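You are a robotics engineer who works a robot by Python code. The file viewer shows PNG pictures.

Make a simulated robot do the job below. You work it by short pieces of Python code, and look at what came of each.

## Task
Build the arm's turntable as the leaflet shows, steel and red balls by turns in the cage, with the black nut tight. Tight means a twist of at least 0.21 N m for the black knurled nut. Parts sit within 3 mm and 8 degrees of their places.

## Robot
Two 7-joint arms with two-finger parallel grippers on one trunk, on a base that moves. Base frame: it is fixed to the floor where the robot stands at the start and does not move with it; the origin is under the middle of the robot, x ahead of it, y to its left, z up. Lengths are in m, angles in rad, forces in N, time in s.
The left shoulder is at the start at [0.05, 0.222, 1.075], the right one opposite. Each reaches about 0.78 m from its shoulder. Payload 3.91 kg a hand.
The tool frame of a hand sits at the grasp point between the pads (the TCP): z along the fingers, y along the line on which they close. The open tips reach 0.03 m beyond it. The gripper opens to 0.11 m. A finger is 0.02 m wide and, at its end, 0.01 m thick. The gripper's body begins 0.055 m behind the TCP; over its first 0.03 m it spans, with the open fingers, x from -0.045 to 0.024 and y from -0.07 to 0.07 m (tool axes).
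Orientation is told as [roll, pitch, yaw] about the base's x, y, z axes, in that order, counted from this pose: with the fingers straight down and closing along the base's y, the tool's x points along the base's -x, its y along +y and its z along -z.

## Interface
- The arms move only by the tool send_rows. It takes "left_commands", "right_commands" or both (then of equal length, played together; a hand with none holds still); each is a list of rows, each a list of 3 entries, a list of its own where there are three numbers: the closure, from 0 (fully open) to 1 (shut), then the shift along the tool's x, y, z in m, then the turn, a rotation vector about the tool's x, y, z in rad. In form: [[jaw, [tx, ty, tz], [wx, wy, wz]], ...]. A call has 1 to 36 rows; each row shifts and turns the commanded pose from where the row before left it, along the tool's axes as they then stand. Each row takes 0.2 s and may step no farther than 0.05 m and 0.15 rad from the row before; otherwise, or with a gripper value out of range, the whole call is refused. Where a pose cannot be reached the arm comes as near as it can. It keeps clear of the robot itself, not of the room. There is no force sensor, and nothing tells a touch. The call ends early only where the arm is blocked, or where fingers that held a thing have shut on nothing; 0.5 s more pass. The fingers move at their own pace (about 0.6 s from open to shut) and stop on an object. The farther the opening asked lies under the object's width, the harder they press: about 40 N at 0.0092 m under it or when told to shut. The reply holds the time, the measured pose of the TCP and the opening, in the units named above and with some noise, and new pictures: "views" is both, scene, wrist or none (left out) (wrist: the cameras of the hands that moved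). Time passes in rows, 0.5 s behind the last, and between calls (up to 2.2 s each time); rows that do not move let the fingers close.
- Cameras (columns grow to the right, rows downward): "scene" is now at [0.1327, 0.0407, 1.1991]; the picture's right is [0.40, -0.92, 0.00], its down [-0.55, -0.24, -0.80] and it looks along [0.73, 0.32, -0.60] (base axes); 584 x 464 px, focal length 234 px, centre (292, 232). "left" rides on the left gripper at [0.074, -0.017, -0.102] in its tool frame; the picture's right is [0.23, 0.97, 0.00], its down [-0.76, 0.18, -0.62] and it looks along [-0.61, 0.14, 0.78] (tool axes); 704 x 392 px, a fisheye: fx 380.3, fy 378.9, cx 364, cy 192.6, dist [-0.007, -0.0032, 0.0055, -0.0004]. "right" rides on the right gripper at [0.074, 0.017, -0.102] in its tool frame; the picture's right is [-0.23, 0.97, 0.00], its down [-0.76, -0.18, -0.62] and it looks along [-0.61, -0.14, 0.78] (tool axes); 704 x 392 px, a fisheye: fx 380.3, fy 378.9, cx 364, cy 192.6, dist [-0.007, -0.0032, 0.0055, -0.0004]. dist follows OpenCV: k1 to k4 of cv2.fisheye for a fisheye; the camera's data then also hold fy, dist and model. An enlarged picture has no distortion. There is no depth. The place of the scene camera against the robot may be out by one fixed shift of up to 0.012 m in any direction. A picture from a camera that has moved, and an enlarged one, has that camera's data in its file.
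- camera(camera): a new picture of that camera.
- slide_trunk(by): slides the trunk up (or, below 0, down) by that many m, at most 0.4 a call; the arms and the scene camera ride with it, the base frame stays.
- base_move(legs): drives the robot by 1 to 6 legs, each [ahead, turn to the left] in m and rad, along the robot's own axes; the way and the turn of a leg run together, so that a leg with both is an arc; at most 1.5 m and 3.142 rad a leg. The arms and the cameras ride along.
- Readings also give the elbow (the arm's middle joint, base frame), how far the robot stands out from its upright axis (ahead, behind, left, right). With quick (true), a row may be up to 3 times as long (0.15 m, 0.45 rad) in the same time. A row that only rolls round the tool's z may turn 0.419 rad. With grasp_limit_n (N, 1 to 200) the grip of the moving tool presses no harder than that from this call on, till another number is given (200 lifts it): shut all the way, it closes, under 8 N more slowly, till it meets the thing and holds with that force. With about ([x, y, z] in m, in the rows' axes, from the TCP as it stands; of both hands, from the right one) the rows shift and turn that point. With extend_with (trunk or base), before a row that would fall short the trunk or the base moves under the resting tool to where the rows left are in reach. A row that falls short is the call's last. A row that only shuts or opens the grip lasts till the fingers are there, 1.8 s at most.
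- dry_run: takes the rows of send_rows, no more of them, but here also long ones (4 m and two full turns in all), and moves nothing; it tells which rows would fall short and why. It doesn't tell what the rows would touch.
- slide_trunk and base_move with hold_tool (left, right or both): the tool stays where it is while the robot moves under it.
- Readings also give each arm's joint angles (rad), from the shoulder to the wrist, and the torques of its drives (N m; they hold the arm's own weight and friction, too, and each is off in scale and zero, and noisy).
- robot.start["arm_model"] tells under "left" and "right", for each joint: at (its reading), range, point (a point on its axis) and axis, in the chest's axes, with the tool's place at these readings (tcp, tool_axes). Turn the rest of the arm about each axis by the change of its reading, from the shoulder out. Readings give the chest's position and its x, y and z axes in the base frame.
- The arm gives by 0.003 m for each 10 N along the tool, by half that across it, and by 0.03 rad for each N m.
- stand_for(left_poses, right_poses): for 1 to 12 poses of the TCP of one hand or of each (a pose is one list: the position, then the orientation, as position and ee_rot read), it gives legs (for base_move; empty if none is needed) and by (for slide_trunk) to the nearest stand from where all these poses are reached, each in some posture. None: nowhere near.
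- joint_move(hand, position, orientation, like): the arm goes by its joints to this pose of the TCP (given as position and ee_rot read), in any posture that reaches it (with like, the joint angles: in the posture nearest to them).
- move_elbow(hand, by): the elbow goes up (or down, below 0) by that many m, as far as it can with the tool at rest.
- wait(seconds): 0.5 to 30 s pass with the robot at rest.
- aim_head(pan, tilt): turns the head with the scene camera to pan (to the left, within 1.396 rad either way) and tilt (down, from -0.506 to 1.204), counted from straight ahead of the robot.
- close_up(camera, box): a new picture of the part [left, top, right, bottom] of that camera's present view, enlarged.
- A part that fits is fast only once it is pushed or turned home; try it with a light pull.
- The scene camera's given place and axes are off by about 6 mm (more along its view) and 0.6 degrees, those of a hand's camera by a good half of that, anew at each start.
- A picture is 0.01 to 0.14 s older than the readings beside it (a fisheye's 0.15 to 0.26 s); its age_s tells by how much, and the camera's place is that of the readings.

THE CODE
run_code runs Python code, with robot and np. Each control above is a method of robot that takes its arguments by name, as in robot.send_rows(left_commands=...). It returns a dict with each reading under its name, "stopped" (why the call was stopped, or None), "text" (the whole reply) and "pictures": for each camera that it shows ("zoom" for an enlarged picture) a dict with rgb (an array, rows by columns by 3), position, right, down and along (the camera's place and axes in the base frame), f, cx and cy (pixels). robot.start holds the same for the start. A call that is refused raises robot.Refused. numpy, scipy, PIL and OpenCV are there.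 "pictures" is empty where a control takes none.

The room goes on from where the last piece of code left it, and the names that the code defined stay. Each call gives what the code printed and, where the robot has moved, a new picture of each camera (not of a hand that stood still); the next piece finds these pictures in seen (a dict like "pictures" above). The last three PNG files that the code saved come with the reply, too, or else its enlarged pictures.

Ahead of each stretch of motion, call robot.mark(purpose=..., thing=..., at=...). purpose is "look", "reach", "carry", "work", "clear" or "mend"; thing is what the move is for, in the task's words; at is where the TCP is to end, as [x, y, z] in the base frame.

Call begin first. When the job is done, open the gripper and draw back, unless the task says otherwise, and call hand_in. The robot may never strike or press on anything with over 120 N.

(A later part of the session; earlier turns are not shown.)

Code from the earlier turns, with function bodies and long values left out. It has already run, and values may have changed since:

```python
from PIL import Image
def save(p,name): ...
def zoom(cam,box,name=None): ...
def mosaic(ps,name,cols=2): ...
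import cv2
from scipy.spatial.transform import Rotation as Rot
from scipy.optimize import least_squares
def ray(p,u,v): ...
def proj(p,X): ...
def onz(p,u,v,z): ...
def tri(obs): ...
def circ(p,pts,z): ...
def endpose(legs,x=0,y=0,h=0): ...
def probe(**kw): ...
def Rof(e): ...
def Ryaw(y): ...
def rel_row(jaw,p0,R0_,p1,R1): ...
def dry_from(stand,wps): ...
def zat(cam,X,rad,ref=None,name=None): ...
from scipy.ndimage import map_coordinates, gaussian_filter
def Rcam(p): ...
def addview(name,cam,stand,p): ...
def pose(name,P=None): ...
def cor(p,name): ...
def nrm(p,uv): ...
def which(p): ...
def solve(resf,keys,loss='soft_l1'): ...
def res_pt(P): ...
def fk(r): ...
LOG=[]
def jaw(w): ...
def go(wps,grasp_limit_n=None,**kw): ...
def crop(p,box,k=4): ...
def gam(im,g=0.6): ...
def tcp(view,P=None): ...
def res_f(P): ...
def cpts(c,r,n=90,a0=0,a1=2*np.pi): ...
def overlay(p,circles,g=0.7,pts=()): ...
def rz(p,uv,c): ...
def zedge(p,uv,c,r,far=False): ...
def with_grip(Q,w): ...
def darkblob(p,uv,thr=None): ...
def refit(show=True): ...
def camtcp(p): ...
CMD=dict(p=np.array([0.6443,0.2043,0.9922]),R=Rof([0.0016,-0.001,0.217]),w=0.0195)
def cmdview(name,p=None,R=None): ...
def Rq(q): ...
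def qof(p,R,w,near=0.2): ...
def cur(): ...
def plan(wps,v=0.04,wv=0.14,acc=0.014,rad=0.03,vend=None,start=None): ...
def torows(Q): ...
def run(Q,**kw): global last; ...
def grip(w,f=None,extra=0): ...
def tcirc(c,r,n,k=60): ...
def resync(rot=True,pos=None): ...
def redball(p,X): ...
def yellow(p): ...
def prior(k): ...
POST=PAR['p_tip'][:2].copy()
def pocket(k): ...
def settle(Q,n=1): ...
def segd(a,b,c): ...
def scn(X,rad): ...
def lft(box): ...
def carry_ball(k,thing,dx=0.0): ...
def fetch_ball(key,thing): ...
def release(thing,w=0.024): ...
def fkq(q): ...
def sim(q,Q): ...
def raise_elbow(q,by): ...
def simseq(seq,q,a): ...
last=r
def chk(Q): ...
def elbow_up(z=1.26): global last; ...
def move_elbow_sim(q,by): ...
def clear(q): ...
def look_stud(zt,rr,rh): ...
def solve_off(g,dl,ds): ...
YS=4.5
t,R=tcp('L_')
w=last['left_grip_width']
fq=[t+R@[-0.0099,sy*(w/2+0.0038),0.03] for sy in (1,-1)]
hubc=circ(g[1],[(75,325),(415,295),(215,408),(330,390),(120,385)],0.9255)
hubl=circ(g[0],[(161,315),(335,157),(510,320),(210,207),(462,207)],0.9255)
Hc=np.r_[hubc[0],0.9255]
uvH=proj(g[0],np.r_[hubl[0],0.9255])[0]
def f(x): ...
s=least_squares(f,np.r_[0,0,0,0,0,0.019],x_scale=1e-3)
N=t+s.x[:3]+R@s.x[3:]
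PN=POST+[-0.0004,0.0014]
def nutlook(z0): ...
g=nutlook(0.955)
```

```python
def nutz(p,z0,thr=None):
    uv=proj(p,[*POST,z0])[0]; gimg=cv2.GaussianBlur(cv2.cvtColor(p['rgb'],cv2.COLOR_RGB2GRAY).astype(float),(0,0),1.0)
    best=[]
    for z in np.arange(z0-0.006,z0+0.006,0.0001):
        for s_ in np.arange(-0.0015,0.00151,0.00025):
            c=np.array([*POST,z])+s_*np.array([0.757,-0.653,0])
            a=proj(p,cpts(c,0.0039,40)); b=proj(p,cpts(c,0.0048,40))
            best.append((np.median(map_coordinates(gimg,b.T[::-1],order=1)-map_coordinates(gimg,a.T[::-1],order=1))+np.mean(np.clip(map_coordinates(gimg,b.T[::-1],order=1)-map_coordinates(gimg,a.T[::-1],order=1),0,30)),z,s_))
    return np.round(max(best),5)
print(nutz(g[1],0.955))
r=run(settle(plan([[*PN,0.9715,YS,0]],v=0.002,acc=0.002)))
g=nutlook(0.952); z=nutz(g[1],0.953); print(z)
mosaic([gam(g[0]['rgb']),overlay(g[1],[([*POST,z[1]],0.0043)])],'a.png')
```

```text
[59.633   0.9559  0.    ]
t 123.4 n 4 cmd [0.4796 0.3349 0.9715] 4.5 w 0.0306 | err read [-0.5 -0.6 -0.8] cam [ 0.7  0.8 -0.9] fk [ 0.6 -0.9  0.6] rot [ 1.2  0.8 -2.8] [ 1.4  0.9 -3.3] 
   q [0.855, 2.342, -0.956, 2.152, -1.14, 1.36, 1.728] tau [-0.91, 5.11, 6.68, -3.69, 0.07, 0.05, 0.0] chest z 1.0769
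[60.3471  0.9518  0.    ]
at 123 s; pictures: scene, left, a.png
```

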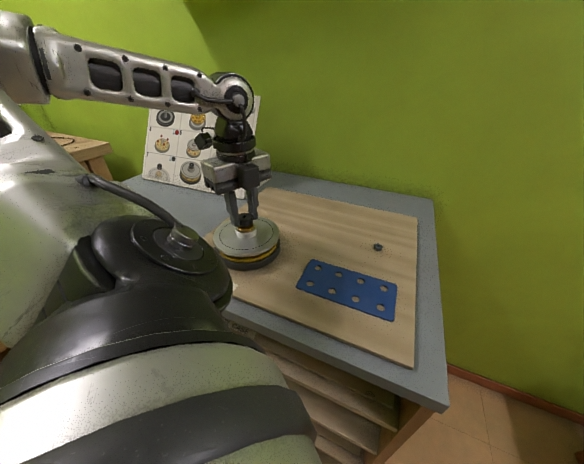

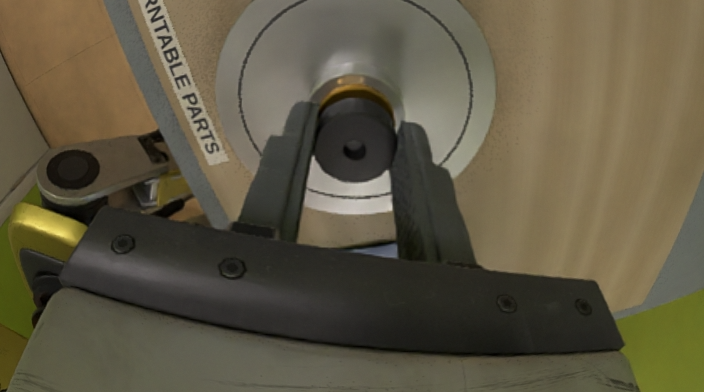

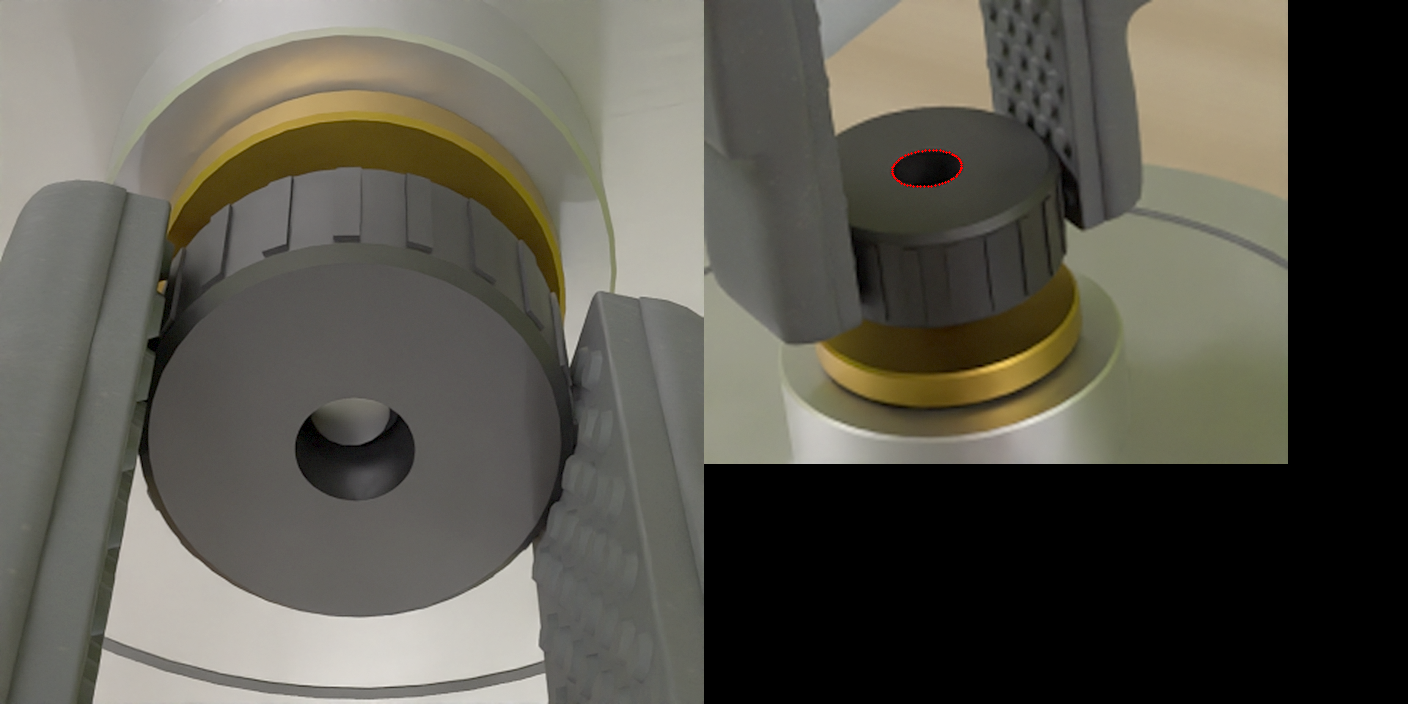

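```python
r=run(settle(plan([[*PN,0.9665,YS,0]],v=0.002,acc=0.002)))
g=nutlook(0.952); z=nutz(g[1],0.949); print(z)
mosaic([gam(g[0]['rgb']),overlay(g[1],[([*POST,z[1]],0.0043)])],'a.png')
```

```text
t 124.5 n 5 cmd [0.4796 0.3349 0.9665] 4.5 w 0.0306 | err read [-0.8 -1.   3.1] cam [ 1.  -0.2  4. ] fk [-0.1 -0.6  3. ] rot [ 0.8 -1.2 -2.8] [ 1.8 -0.5 -3.6] 
   q [0.853, 2.34, -0.962, 2.152, -1.143, 1.354, 1.726] tau [-2.06, 4.01, 4.04, -2.84, -0.39, -0.46, 0.02] chest z 1.0758
[54.5531  0.9504 -0.0003]
at 125 s; pictures: scene, a.png
```

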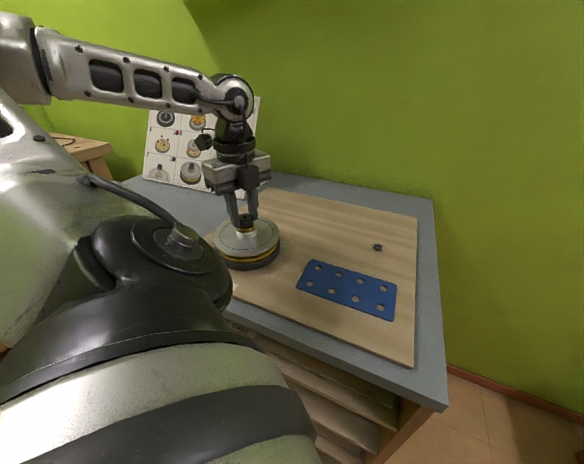

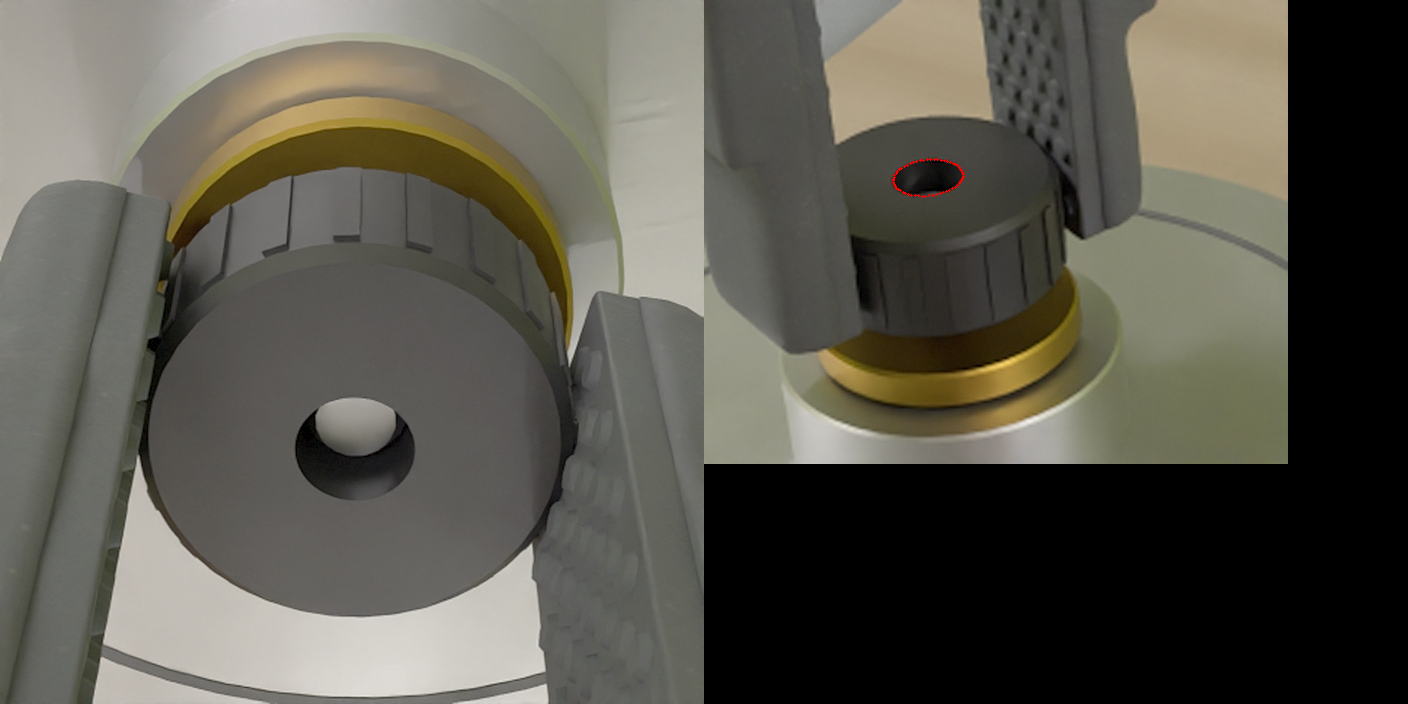

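```python
def rollsteps(A,vmax=0.4,acc=0.16):
    n=1
    while True:
        v=np.minimum(vmax,np.minimum(acc*(np.arange(n)+1),acc*(n-np.arange(n))))
        if v.sum()>=abs(A): return v*A/v.sum()
        n+=1
def roll(A,w,about=None,pre=(),post=(),vmax=0.4,**kw):
    """A>0: clockwise seen from above"""
    global last
    rows=[[jaw(x),[0,0,0],[0,0,0]] for x in pre]+[[jaw(w),[0,0,0],[0,0,float(s)]] for s in rollsteps(A,vmax)]+[[jaw(x),[0,0,0],[0,0,0]] for x in post]
    if about is not None: kw['about']=list(about)
    t=robot.dry_run(left_commands=rows,**({'about':kw['about']} if about is not None else {}))['text']; assert 'every row' in t,t
    r=robot.send_rows(left_commands=rows,**kw); last=r
    R1=CMD['R']@Rot.from_rotvec([0,0,A]).as_matrix(); ab=np.zeros(3) if about is None else np.array(about)
    CMD.update(p=CMD['p']+CMD['R']@ab-R1@ab,R=R1,yaw=CMD['yaw']-A,w=(list(post) or [w])[-1])
    print('t',r['t'],'stopped',r['stopped'],'yaw',round(CMD['yaw'],3),'err',((r['left_position']-CMD['p'])*1000).round(1),'rot',(Rot.from_matrix(Rof(r['left_ee_rot'])@CMD['R'].T).as_rotvec()*1000).round(1),'w',r['left_grip_width'],'q7',r['left_joint angles'][6],'tau',r['left_joint torques'])
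    LOG.append((dict(CMD),{k:v for k,v in r.items() if k!='pictures'}))
    assert not r['stopped'],r['text']
    return r
robot.mark(purpose='work',thing='black nut',at=CMD['p'].tolist())
r=roll(4.5,0,about=[-0.0007,0,0])
g=nutlook(0.952); z=nutz(g[1],0.949); print(z,r['left_joint angles'],r['left_elbow'])
mosaic([gam(g[0]['rgb']),overlay(g[1],[([*POST,z[1]],0.0043)]),scn([*POST,0.905],0.08)],'a.png')
```

```text
t 127.5 stopped None yaw 0.0 err [-0.2 -1.   1.9] rot [-0.  3.  6.] w 0.0306 q7 -2.644 tau [-1.23, 1.6, 4.49, -1.93, -0.29, -0.4, -0.01]
[26.3686  0.9496 -0.0003] [1.349, 2.161, -1.148, 2.157, -1.335, 1.698, -2.644] [0.2185, 0.4509, 1.1174]
at 128 s; pictures: scene, left, a.png
```

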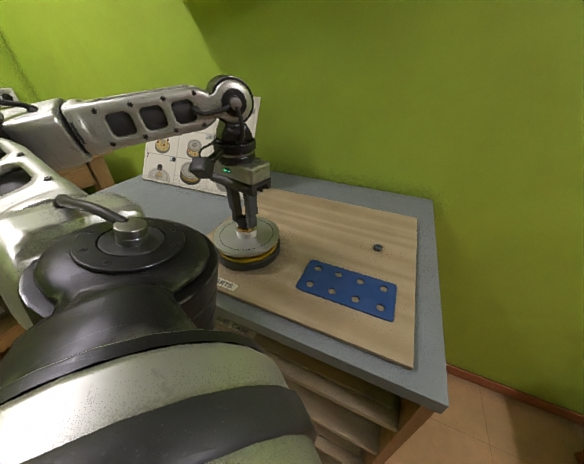

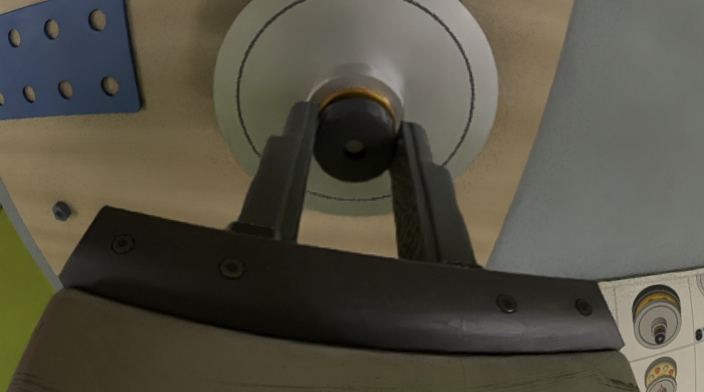

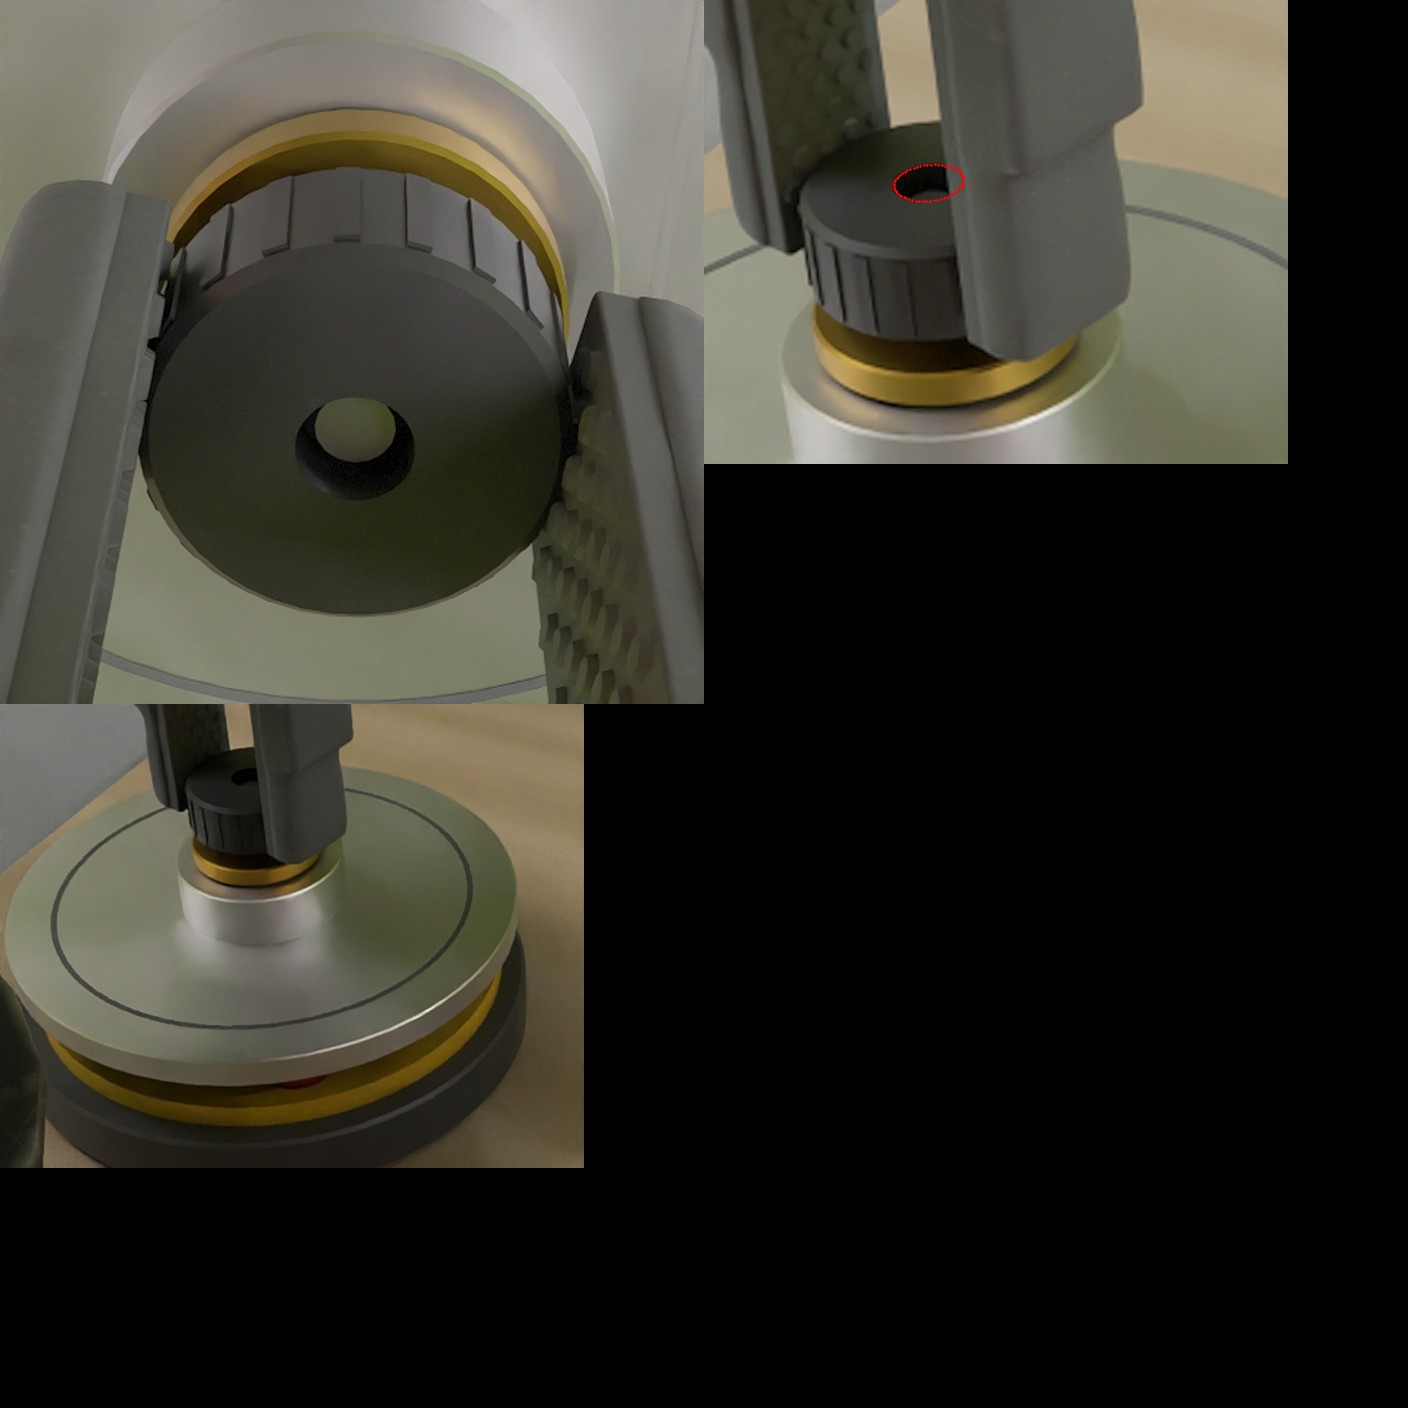

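```python
AX=(CMD['p']+CMD['R']@[-0.0007,0,0])[:2]; print(AX)
def send(rows,**kw):
    global last
    t=robot.dry_run(left_commands=rows)['text']; assert 'every row' in t,t
    r=robot.send_rows(left_commands=rows,**kw); last=r
    for j,d,w in rows:
        CMD['p']=CMD['p']+CMD['R']@d; CMD['R']=CMD['R']@Rot.from_rotvec(w).as_matrix(); CMD['yaw']-=w[2]; CMD['w']=(1-j)*0.11
    print('t',r['t'],'stopped',r['stopped'],'yaw',round(CMD['yaw'],3),'z',CMD['p'][2].round(4),'err',((r['left_position']-CMD['p'])*1000).round(1),'rot',(Rot.from_matrix(Rof(r['left_ee_rot'])@CMD['R'].T).as_rotvec()*1000).round(1),'w',r['left_grip_width'],'q7',r['left_joint angles'][6],'tau',r['left_joint torques'],'elbow',r['left_elbow'][2])
    LOG.append((dict(CMD),{k:v for k,v in r.items() if k!='pictures'}))
    assert not r['stopped'],r['text']
    return r
Z3=[0.,0.,0.]
def shift_row(w,to): return [jaw(w),(CMD['R'].T@(np.array(to)-CMD['p'])).tolist(),Z3]
def rolls(A,w,vmax=0.4): return [[jaw(w),Z3,[0,0,float(s)]] for s in rollsteps(A,vmax)]
def windback(to=5.4):
    robot.mark(purpose='work',thing='black nut',at=[*AX,CMD['p'][2]])
    rows=[[jaw(0.043),Z3,Z3]]
    if np.linalg.norm(CMD['p'][:2]-AX)>0.0002: rows.append(shift_row(0.043,[*AX,CMD['p'][2]]))
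    return send(rows+rolls(CMD['yaw']-to,0.043)+[[jaw(0.043),Z3,Z3],[1.0,Z3,Z3]])
def stroke(A,dz=0.0005):
    return send([[1.0,[0,0,dz],Z3]]+rolls(A,0))
def show(z0):
    g=nutlook(0); z=nutz(g[1],z0); print('nut top',z)
    mosaic([gam(g[0]['rgb']),overlay(g[1],[([*POST,z[1]],0.0043)])],'a.png'); return g
windback(5.4); g=show(0.949); save(g[0],'b.png')
stroke(5.15); g=show(0.948)
```

```text
[0.4794 0.3342]
t 132.3 stopped None yaw 5.4 z 0.9665 err [-0.4 -0.2 -0.8] rot [-0.8 -0.6  7.2] w 0.0304 q7 2.583 tau [-0.33, 6.48, 6.37, -4.97, -0.29, -0.18, 0.02] elbow 1.2409
nut top [3.8494 0.943  0.0015]
t 135.9 stopped None yaw 0.25 z 0.966 err [-0.8 -1.3 -1.2] rot [-0.2  1.  -0. ] w 0.0304 q7 -2.4 tau [0.02, 2.45, 7.91, -3.15, -0.69, -0.07, -0.04] elbow 1.1177
nut top [33.3072  0.9487  0.    ]
at 136 s; pictures: scene, left, b.png, a.png
```

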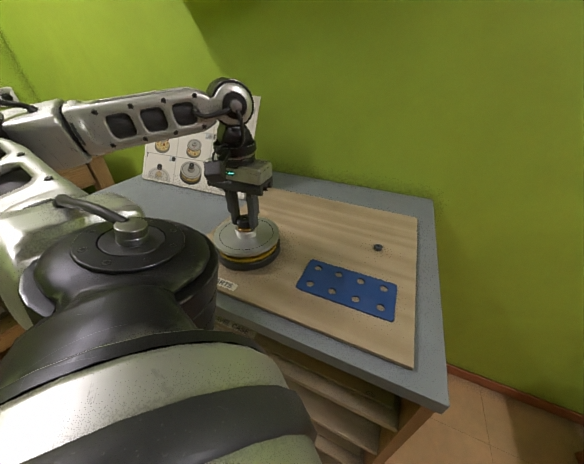

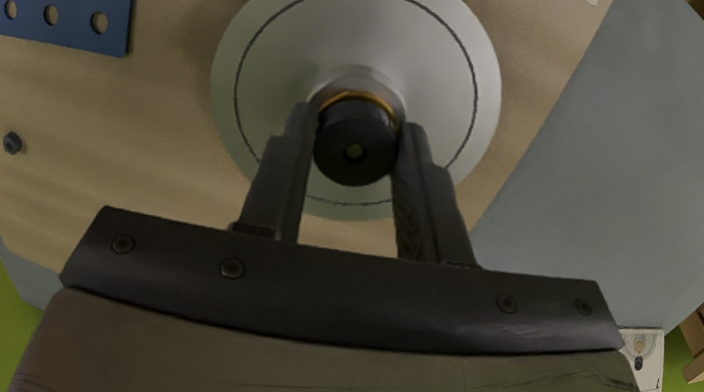

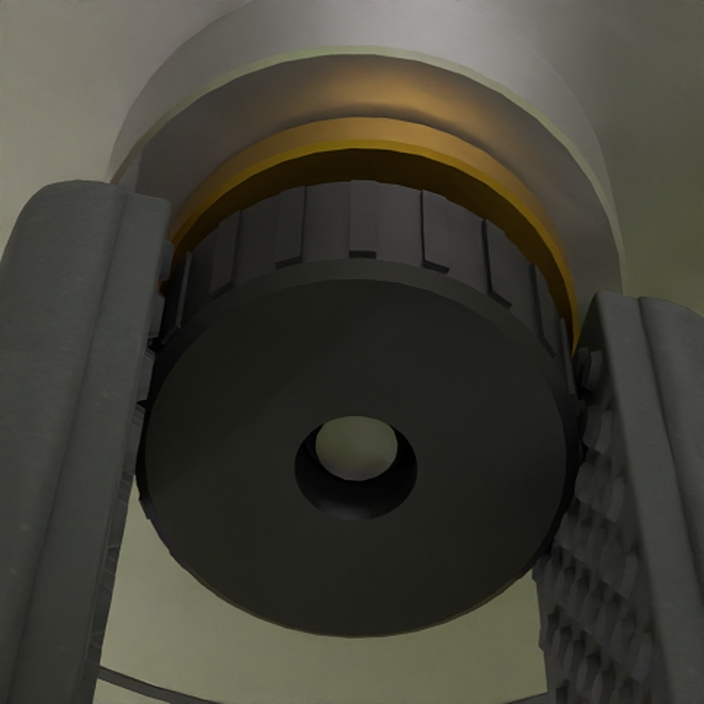

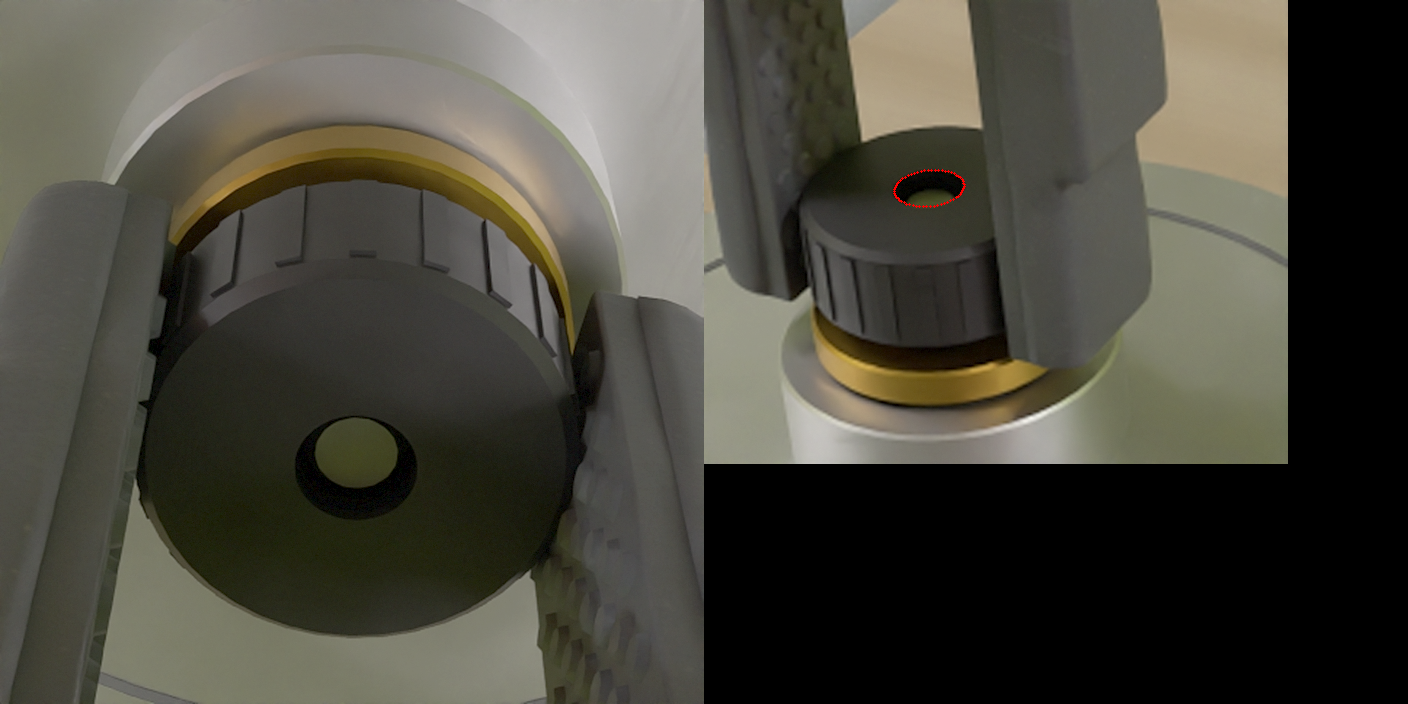

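```python
AX=AX+[0.0002,0.0003]
for i in range(2):
    windback(5.5); stroke(5.3,0.0004); g=show(0.947)
    if abs(last['left_joint torques'][6])>0.15: break
p=g[1]
```

```text
t 140.6 stopped None yaw 5.5 z 0.966 err [ 0.2 -1.3  0.6] rot [0.7 0.7 5.2] w 0.0304 q7 2.672 tau [-0.38, 6.35, 6.28, -5.23, -0.39, -0.3, 0.02] elbow 1.2455
t 144.2 stopped None yaw 0.2 z 0.9656 err [-1.6 -0.6 -1.3] rot [ 0.6  2.2 -2. ] w 0.0304 q7 -2.454 tau [-0.13, 1.84, 7.26, -2.81, -0.54, -0.1, 0.01] elbow 1.1177
nut top [33.6775  0.9476 -0.0003]
t 148.7 stopped None yaw 5.5 z 0.9656 err [-0.6 -1.2  0.7] rot [-0.   2.8  5.2] w 0.0301 q7 2.683 tau [-0.15, 6.25, 6.44, -4.95, -0.43, -0.31, 0.01] elbow 1.2423
t 152.3 stopped None yaw 0.2 z 0.9652 err [-0.1 -1.  -0.6] rot [-0.8  3.9  2. ] w 0.0301 q7 -2.445 tau [-0.13, 2.37, 7.21, -2.79, -0.7, -0.38, -0.04] elbow 1.1149
nut top [37.7002  0.9466  0.    ]
at 152 s; pictures: scene, a.png
```

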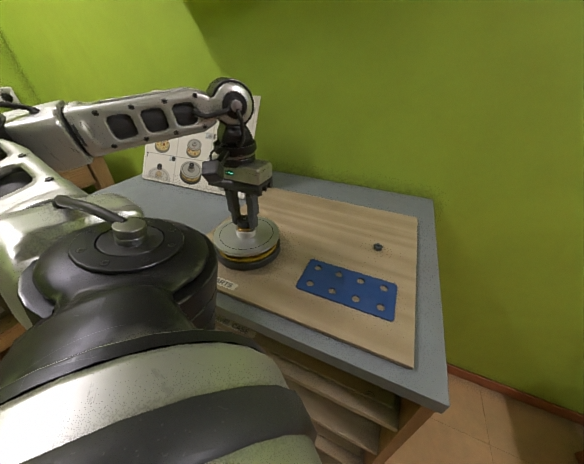

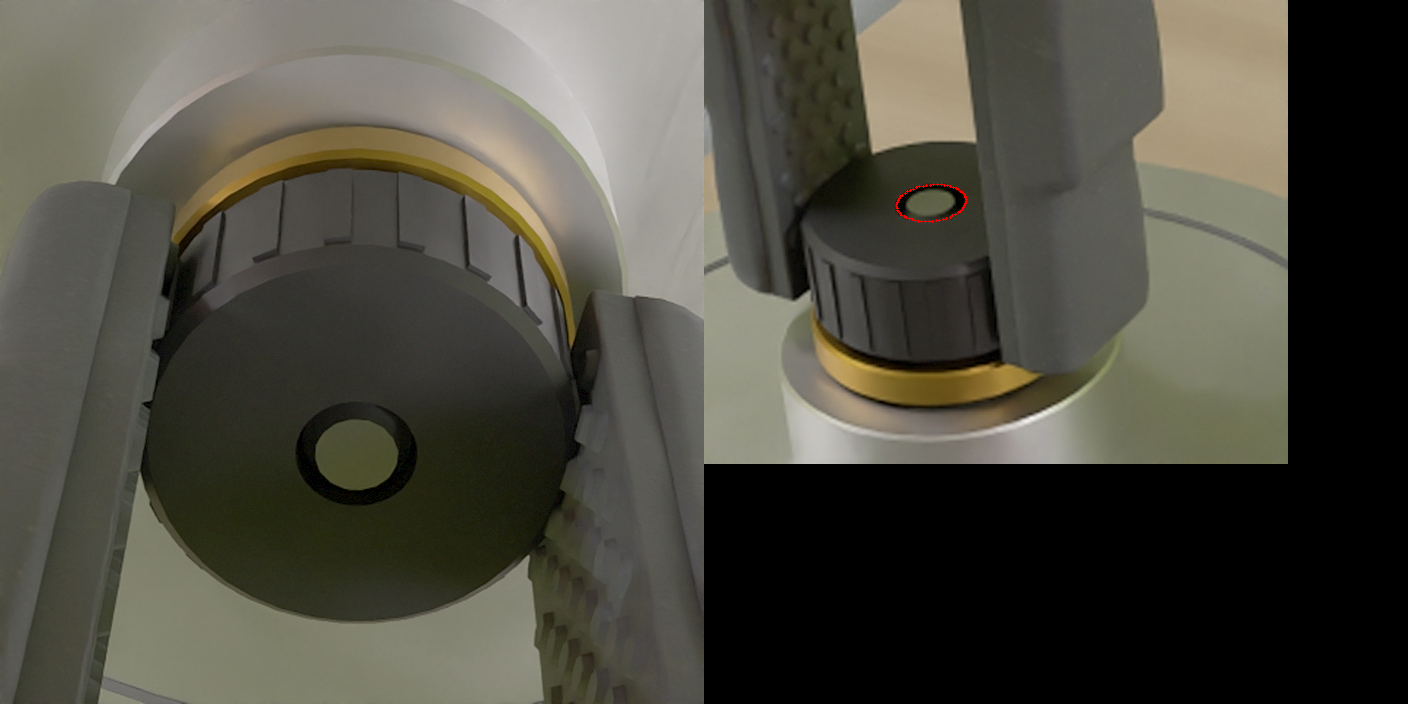

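```python
p=g[1]
def nearpt(z,r):
    d=p['position'][:2]-POST; d/=np.linalg.norm(d); return proj(p,np.r_[POST+r*d,z])[0]
for z,rr in ((0.9466,0.015),(0.9333,0.016),(0.9305,0.016),(0.9265,0.016)): print(z,rr,nearpt(z,rr))
u=int(nearpt(0.93,0.016)[0])
print([(v,*p['rgb'][v,u-6:u+7].mean(0).astype(int).tolist()) for v in range(352,412,2)])
Image.fromarray(gam(crop(p,[90,240,330,440],5),0.5)).save('a.png')
```

```text
0.9466 0.015 [235.3308 266.9135]
0.9333 0.016 [247.3727 360.4391]
0.9305 0.016 [249.7397 378.8229]
0.9265 0.016 [253.0926 404.8636]
[(352, 22, 20, 18), (354, 23, 21, 19), (356, 22, 20, 18), (358, 19, 16, 13), (360, 9, 6, 3), (362, 4, 1, 0), (364, 6, 3, 0), (366, 6, 3, 1), (368, 3, 0, 0), (370, 42, 29, 4), (372, 90, 67, 18), (374, 101, 73, 17), (376, 90, 65, 13), (378, 78, 54, 9), (380, 75, 52, 9), (382, 76, 53, 10), (384, 76, 53, 9), (386, 76, 53, 9), (388, 76, 53, 9), (390, 75, 52, 10), (392, 74, 52, 10), (394, 73, 52, 10), (396, 73, 52, 10), (398, 73, 51, 8), (400, 75, 53, 12), (402, 57, 40, 9), (404, 27, 19, 4), (406, 12, 10, 5), (408, 17, 15, 11), (410, 36, 31, 25)]
at 152 s; pictures: a.png
```

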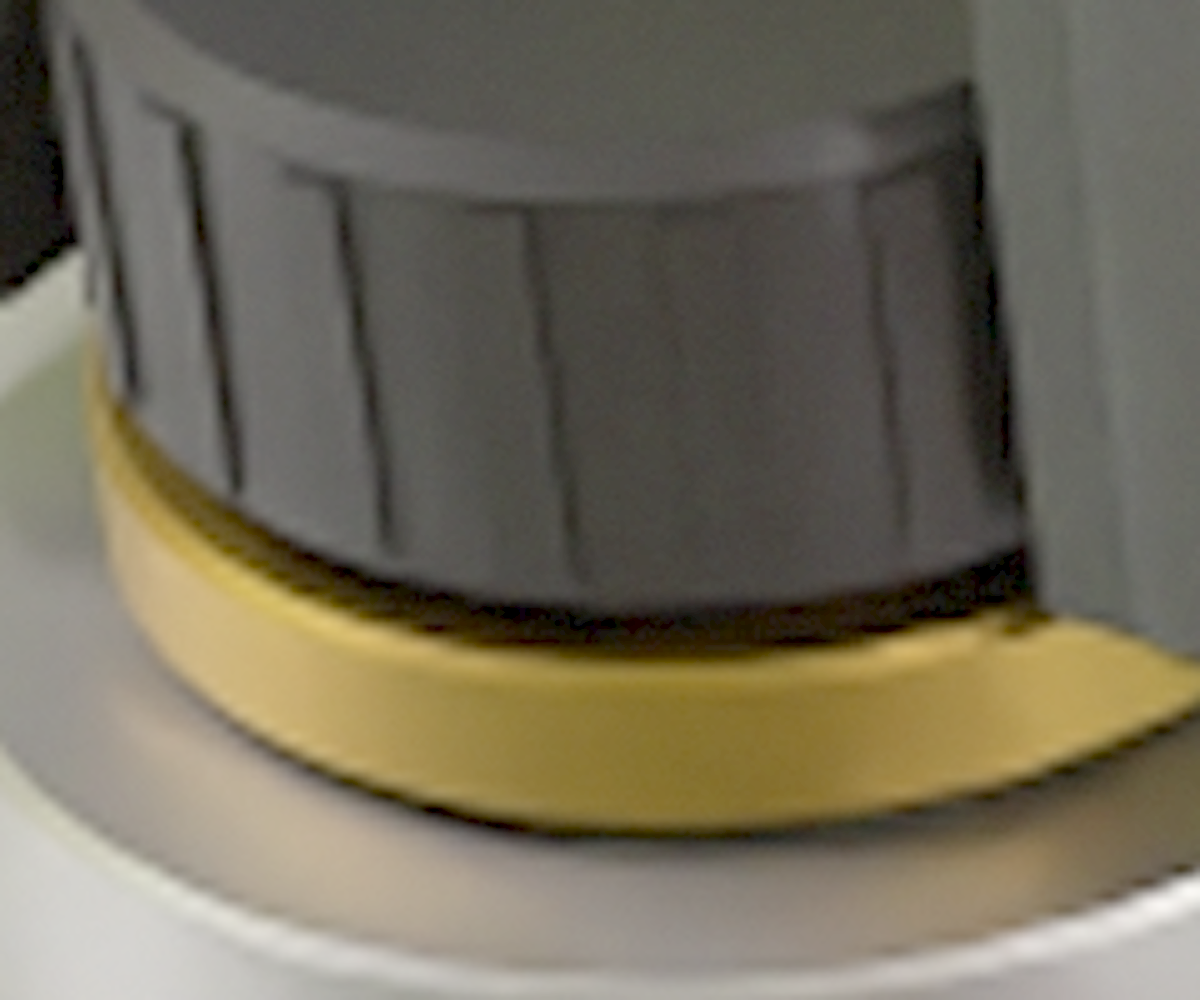

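```python
ref_base=scn([*POST,0.895],0.085)
robot.mark(purpose='work',thing='black nut',at=[*AX,CMD['p'][2]])
send([[jaw(0.043),Z3,Z3]]+rolls(CMD['yaw']-5.5,0.043)+[[jaw(0.043),Z3,Z3],[1.0,Z3,Z3]],grasp_limit_n=18)
gA=lft([290,70,420,200])
stroke(3.0,0.0008)
while abs(last['left_joint torques'][6]-0.02)<0.13 and CMD['yaw']>0.3:
    send([[1.0,Z3,[0,0,0.13]]]*3)
g=show(0.946); mosaic([gam(gA['rgb']),gam(g[0]['rgb']),ref_base,scn([*POST,0.895],0.085)],'b.png')
```

```text
t 157.1 stopped None yaw 5.5 z 0.9652 err [-0.1 -0.7 -0.4] rot [1.4 2.8 6.2] w 0.0305 q7 2.684 tau [-0.62, 6.28, 6.53, -5.11, -0.32, -0.2, 0.04] elbow 1.2428
t 159.7 stopped None yaw 2.5 z 0.9644 err [ 0.3 -1.2 -0.2] rot [-1.4 -5.2 -6. ] w 0.0303 q7 -0.19 tau [-0.72, 4.16, 6.32, -2.86, -0.34, 0.65, -0.01] elbow 1.1539
t 160.6 stopped None yaw 2.11 z 0.9644 err [ 0.2 -1.2 -0.3] rot [-2.4 -3.8 -6. ] w 0.0303 q7 -0.572 tau [-0.3, 4.01, 6.72, -3.54, -0.77, 0.25, -0.01] elbow 1.1474
t 161.5 stopped None yaw 1.72 z 0.9644 err [-0.2 -1.3 -0.8] rot [-2.8 -1.4 -7. ] w 0.0303 q7 -0.956 tau [-0.58, 3.77, 6.8, -3.11, -0.73, 0.26, 0.0] elbow 1.1388
t 162.4 stopped None yaw 1.33 z 0.9644 err [-0.3 -1.2 -0.9] rot [-2.7 -2.4 -5. ] w 0.0303 q7 -1.34 tau [-0.33, 3.56, 6.81, -3.25, -0.75, 0.18, -0.03] elbow 1.1327
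t 163.3 stopped None yaw 0.94 z 0.9644 err [-0.5 -1.1 -0.9] rot [-5. -0. -7.] w 0.0303 q7 -1.73 tau [-0.44, 2.75, 6.91, -3.34, -0.63, 0.38, 0.01] elbow 1.1279
t 164.2 stopped None yaw 0.55 z 0.9644 err [ 0.1 -1.2 -0.3] rot [-2.1  3.4  8. ] w 0.0304 q7 -2.1 tau [-1.22, 1.66, 7.95, -2.01, -0.68, 0.03, -0.21] elbow 1.1208
nut top [12.5678  0.9458 -0.0003]
at 164 s; pictures: scene, left, a.png, b.png
```

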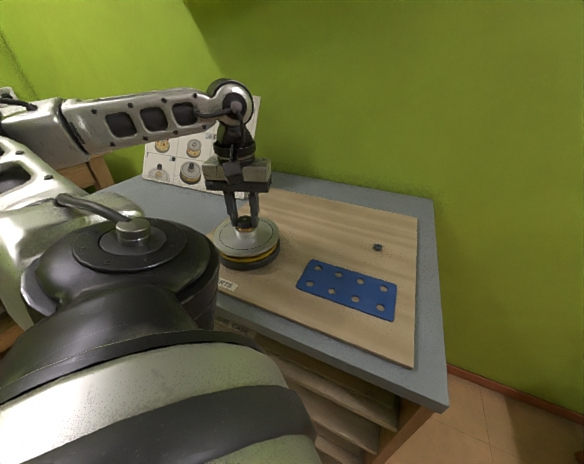

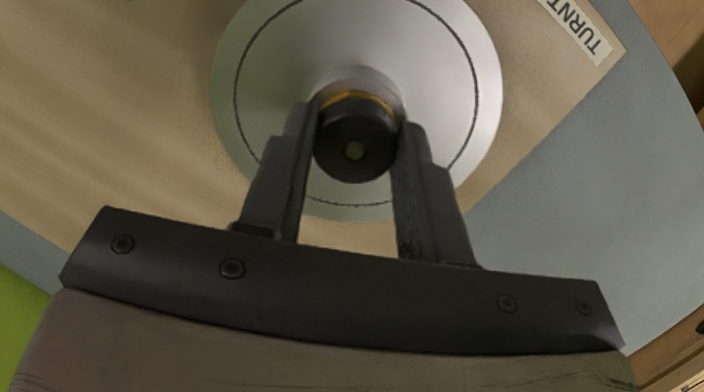

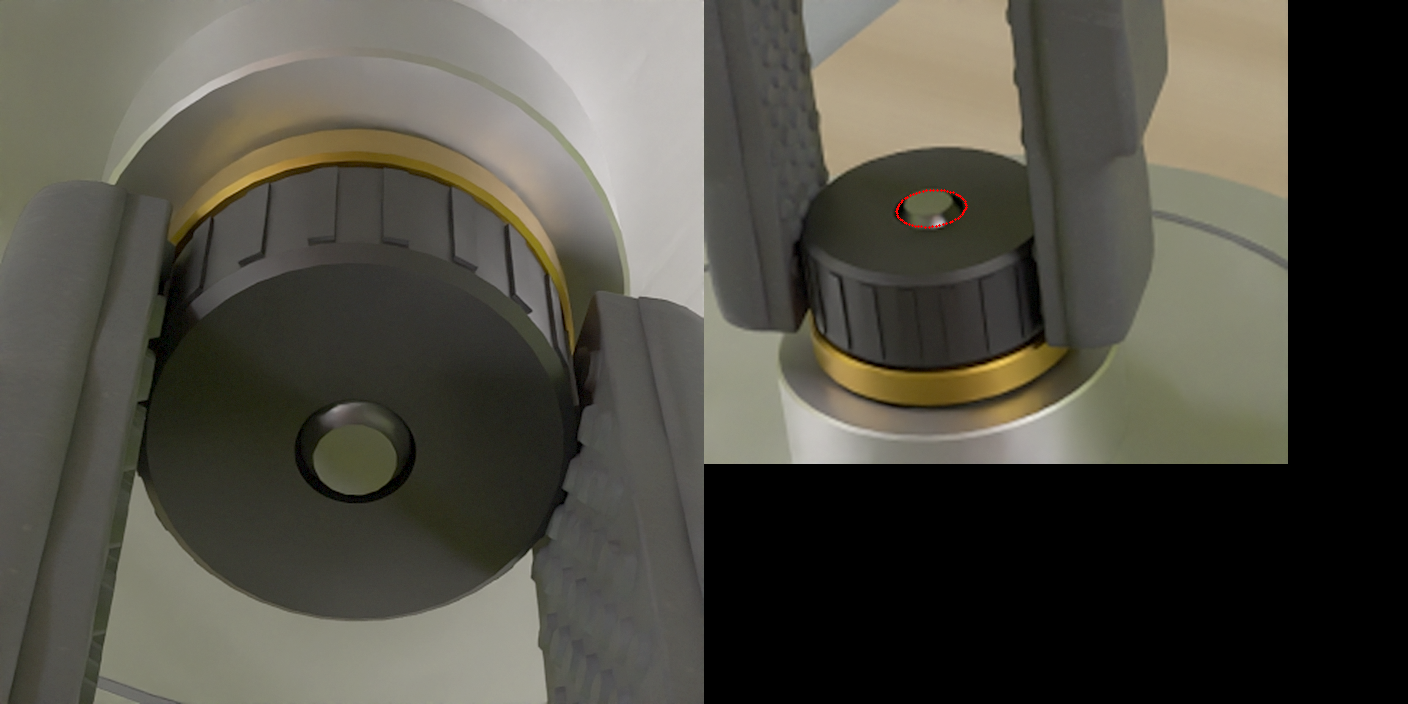

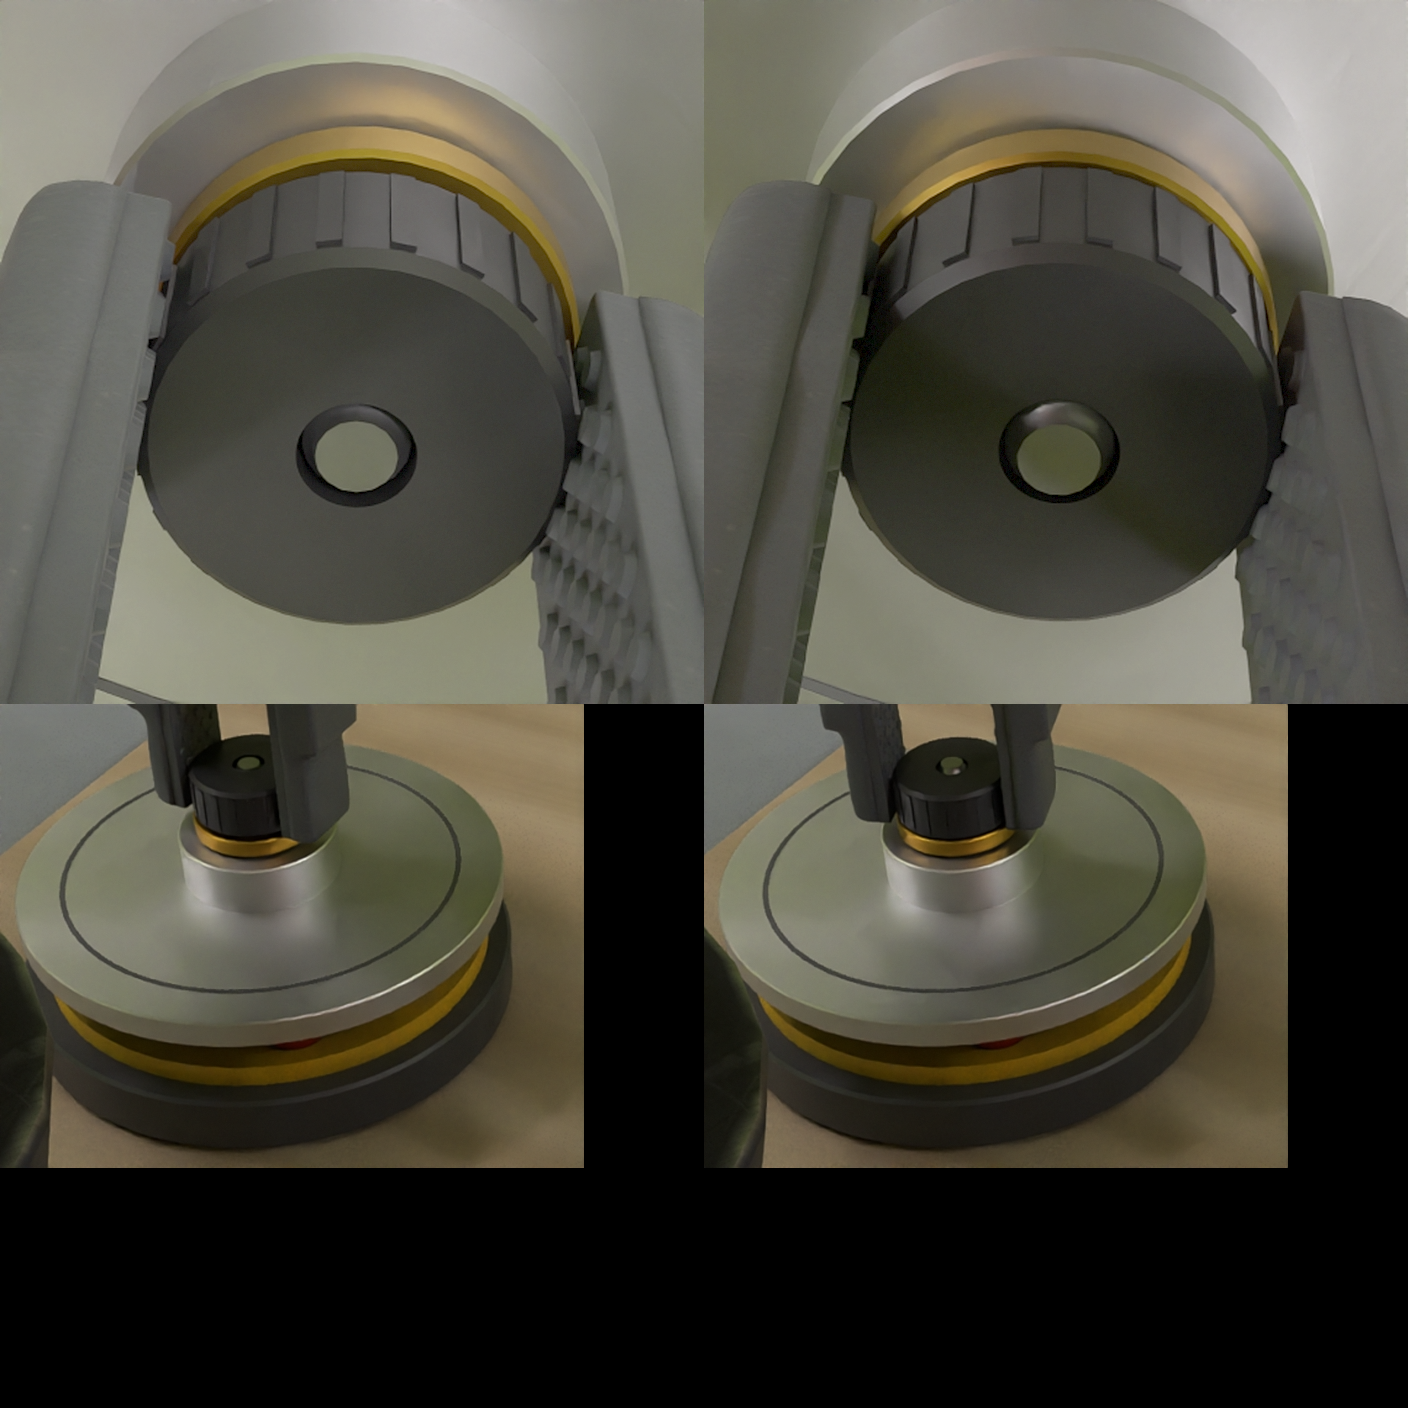

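```python
send([[1.0,Z3,[0,0,0.05]]]*2)
g=nutlook(0); mosaic([gam(g[0]['rgb']),scn([*POST,0.895],0.085)],'a.png')
```

```text
t 164.9 stopped None yaw 0.45 z 0.9644 err [ 0.4 -1.  -0.3] rot [-5.3  4.1 10. ] w 0.0304 q7 -2.196 tau [-0.14, 1.93, 7.24, -2.88, -0.54, 0.09, -0.25] elbow 1.1194
at 165 s; pictures: scene, left, a.png
```

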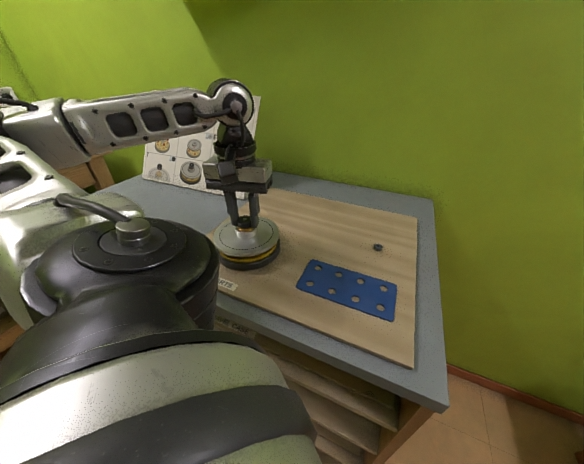

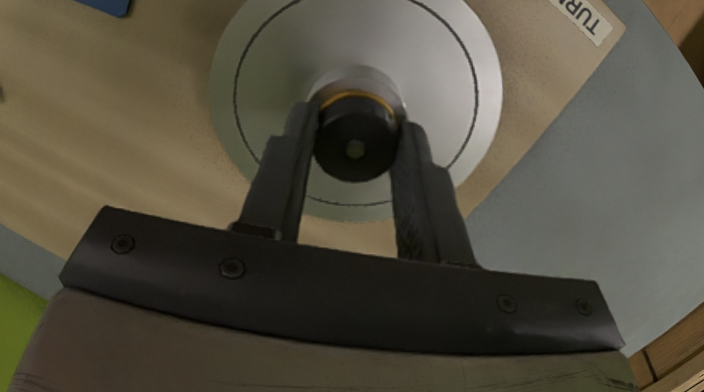

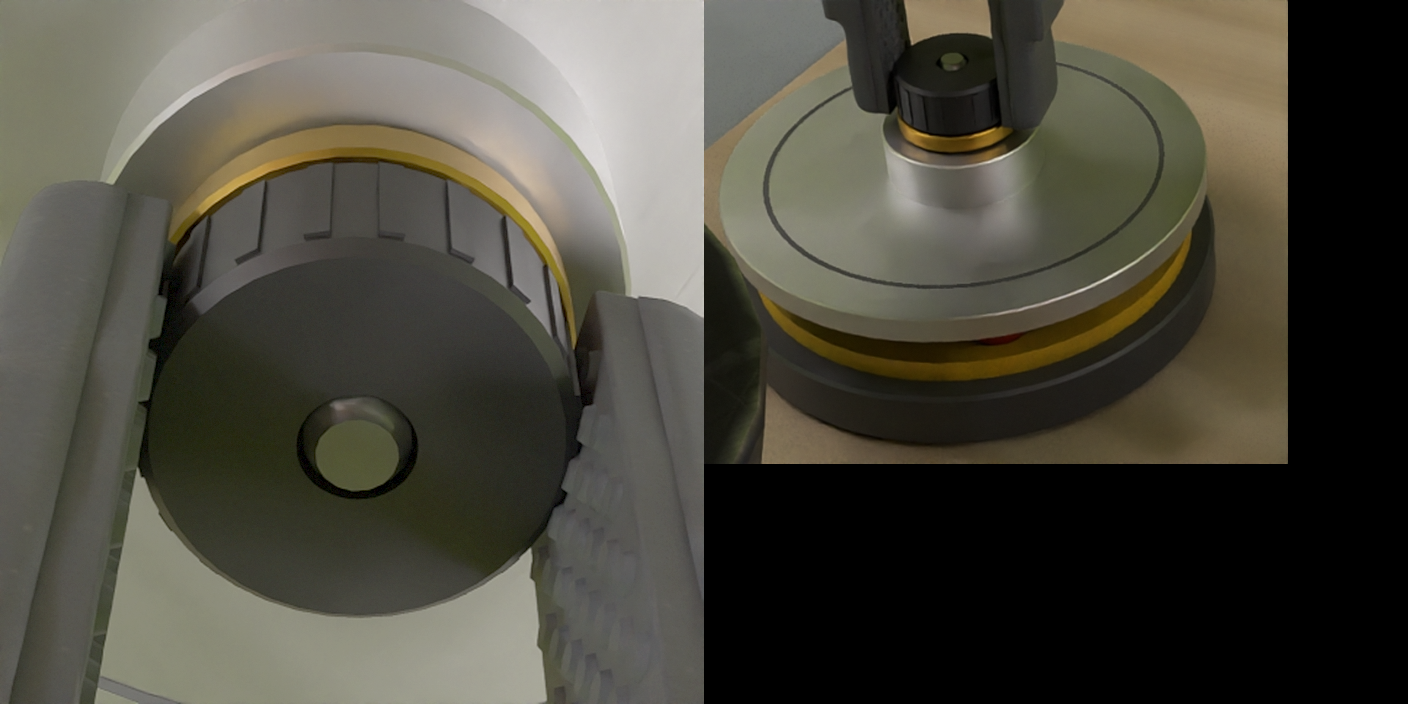

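```python
send([[1.0,Z3,Z3]]+[[1.0,Z3,[0,0,0.05]]]*3,grasp_limit_n=32)
g=nutlook(0); mosaic([gam(g[0]['rgb']),scn([*POST,0.895],0.085)],'a.png')
```

```text
t 166.0 stopped None yaw 0.3 z 0.9644 err [ 0.4 -1.1 -0.3] rot [-2.6 -1.9 16. ] w 0.0298 q7 -2.337 tau [-0.72, 2.4, 6.85, -1.44, -0.44, 0.69, -0.51] elbow 1.1151
at 166 s; pictures: scene, left, a.png
```

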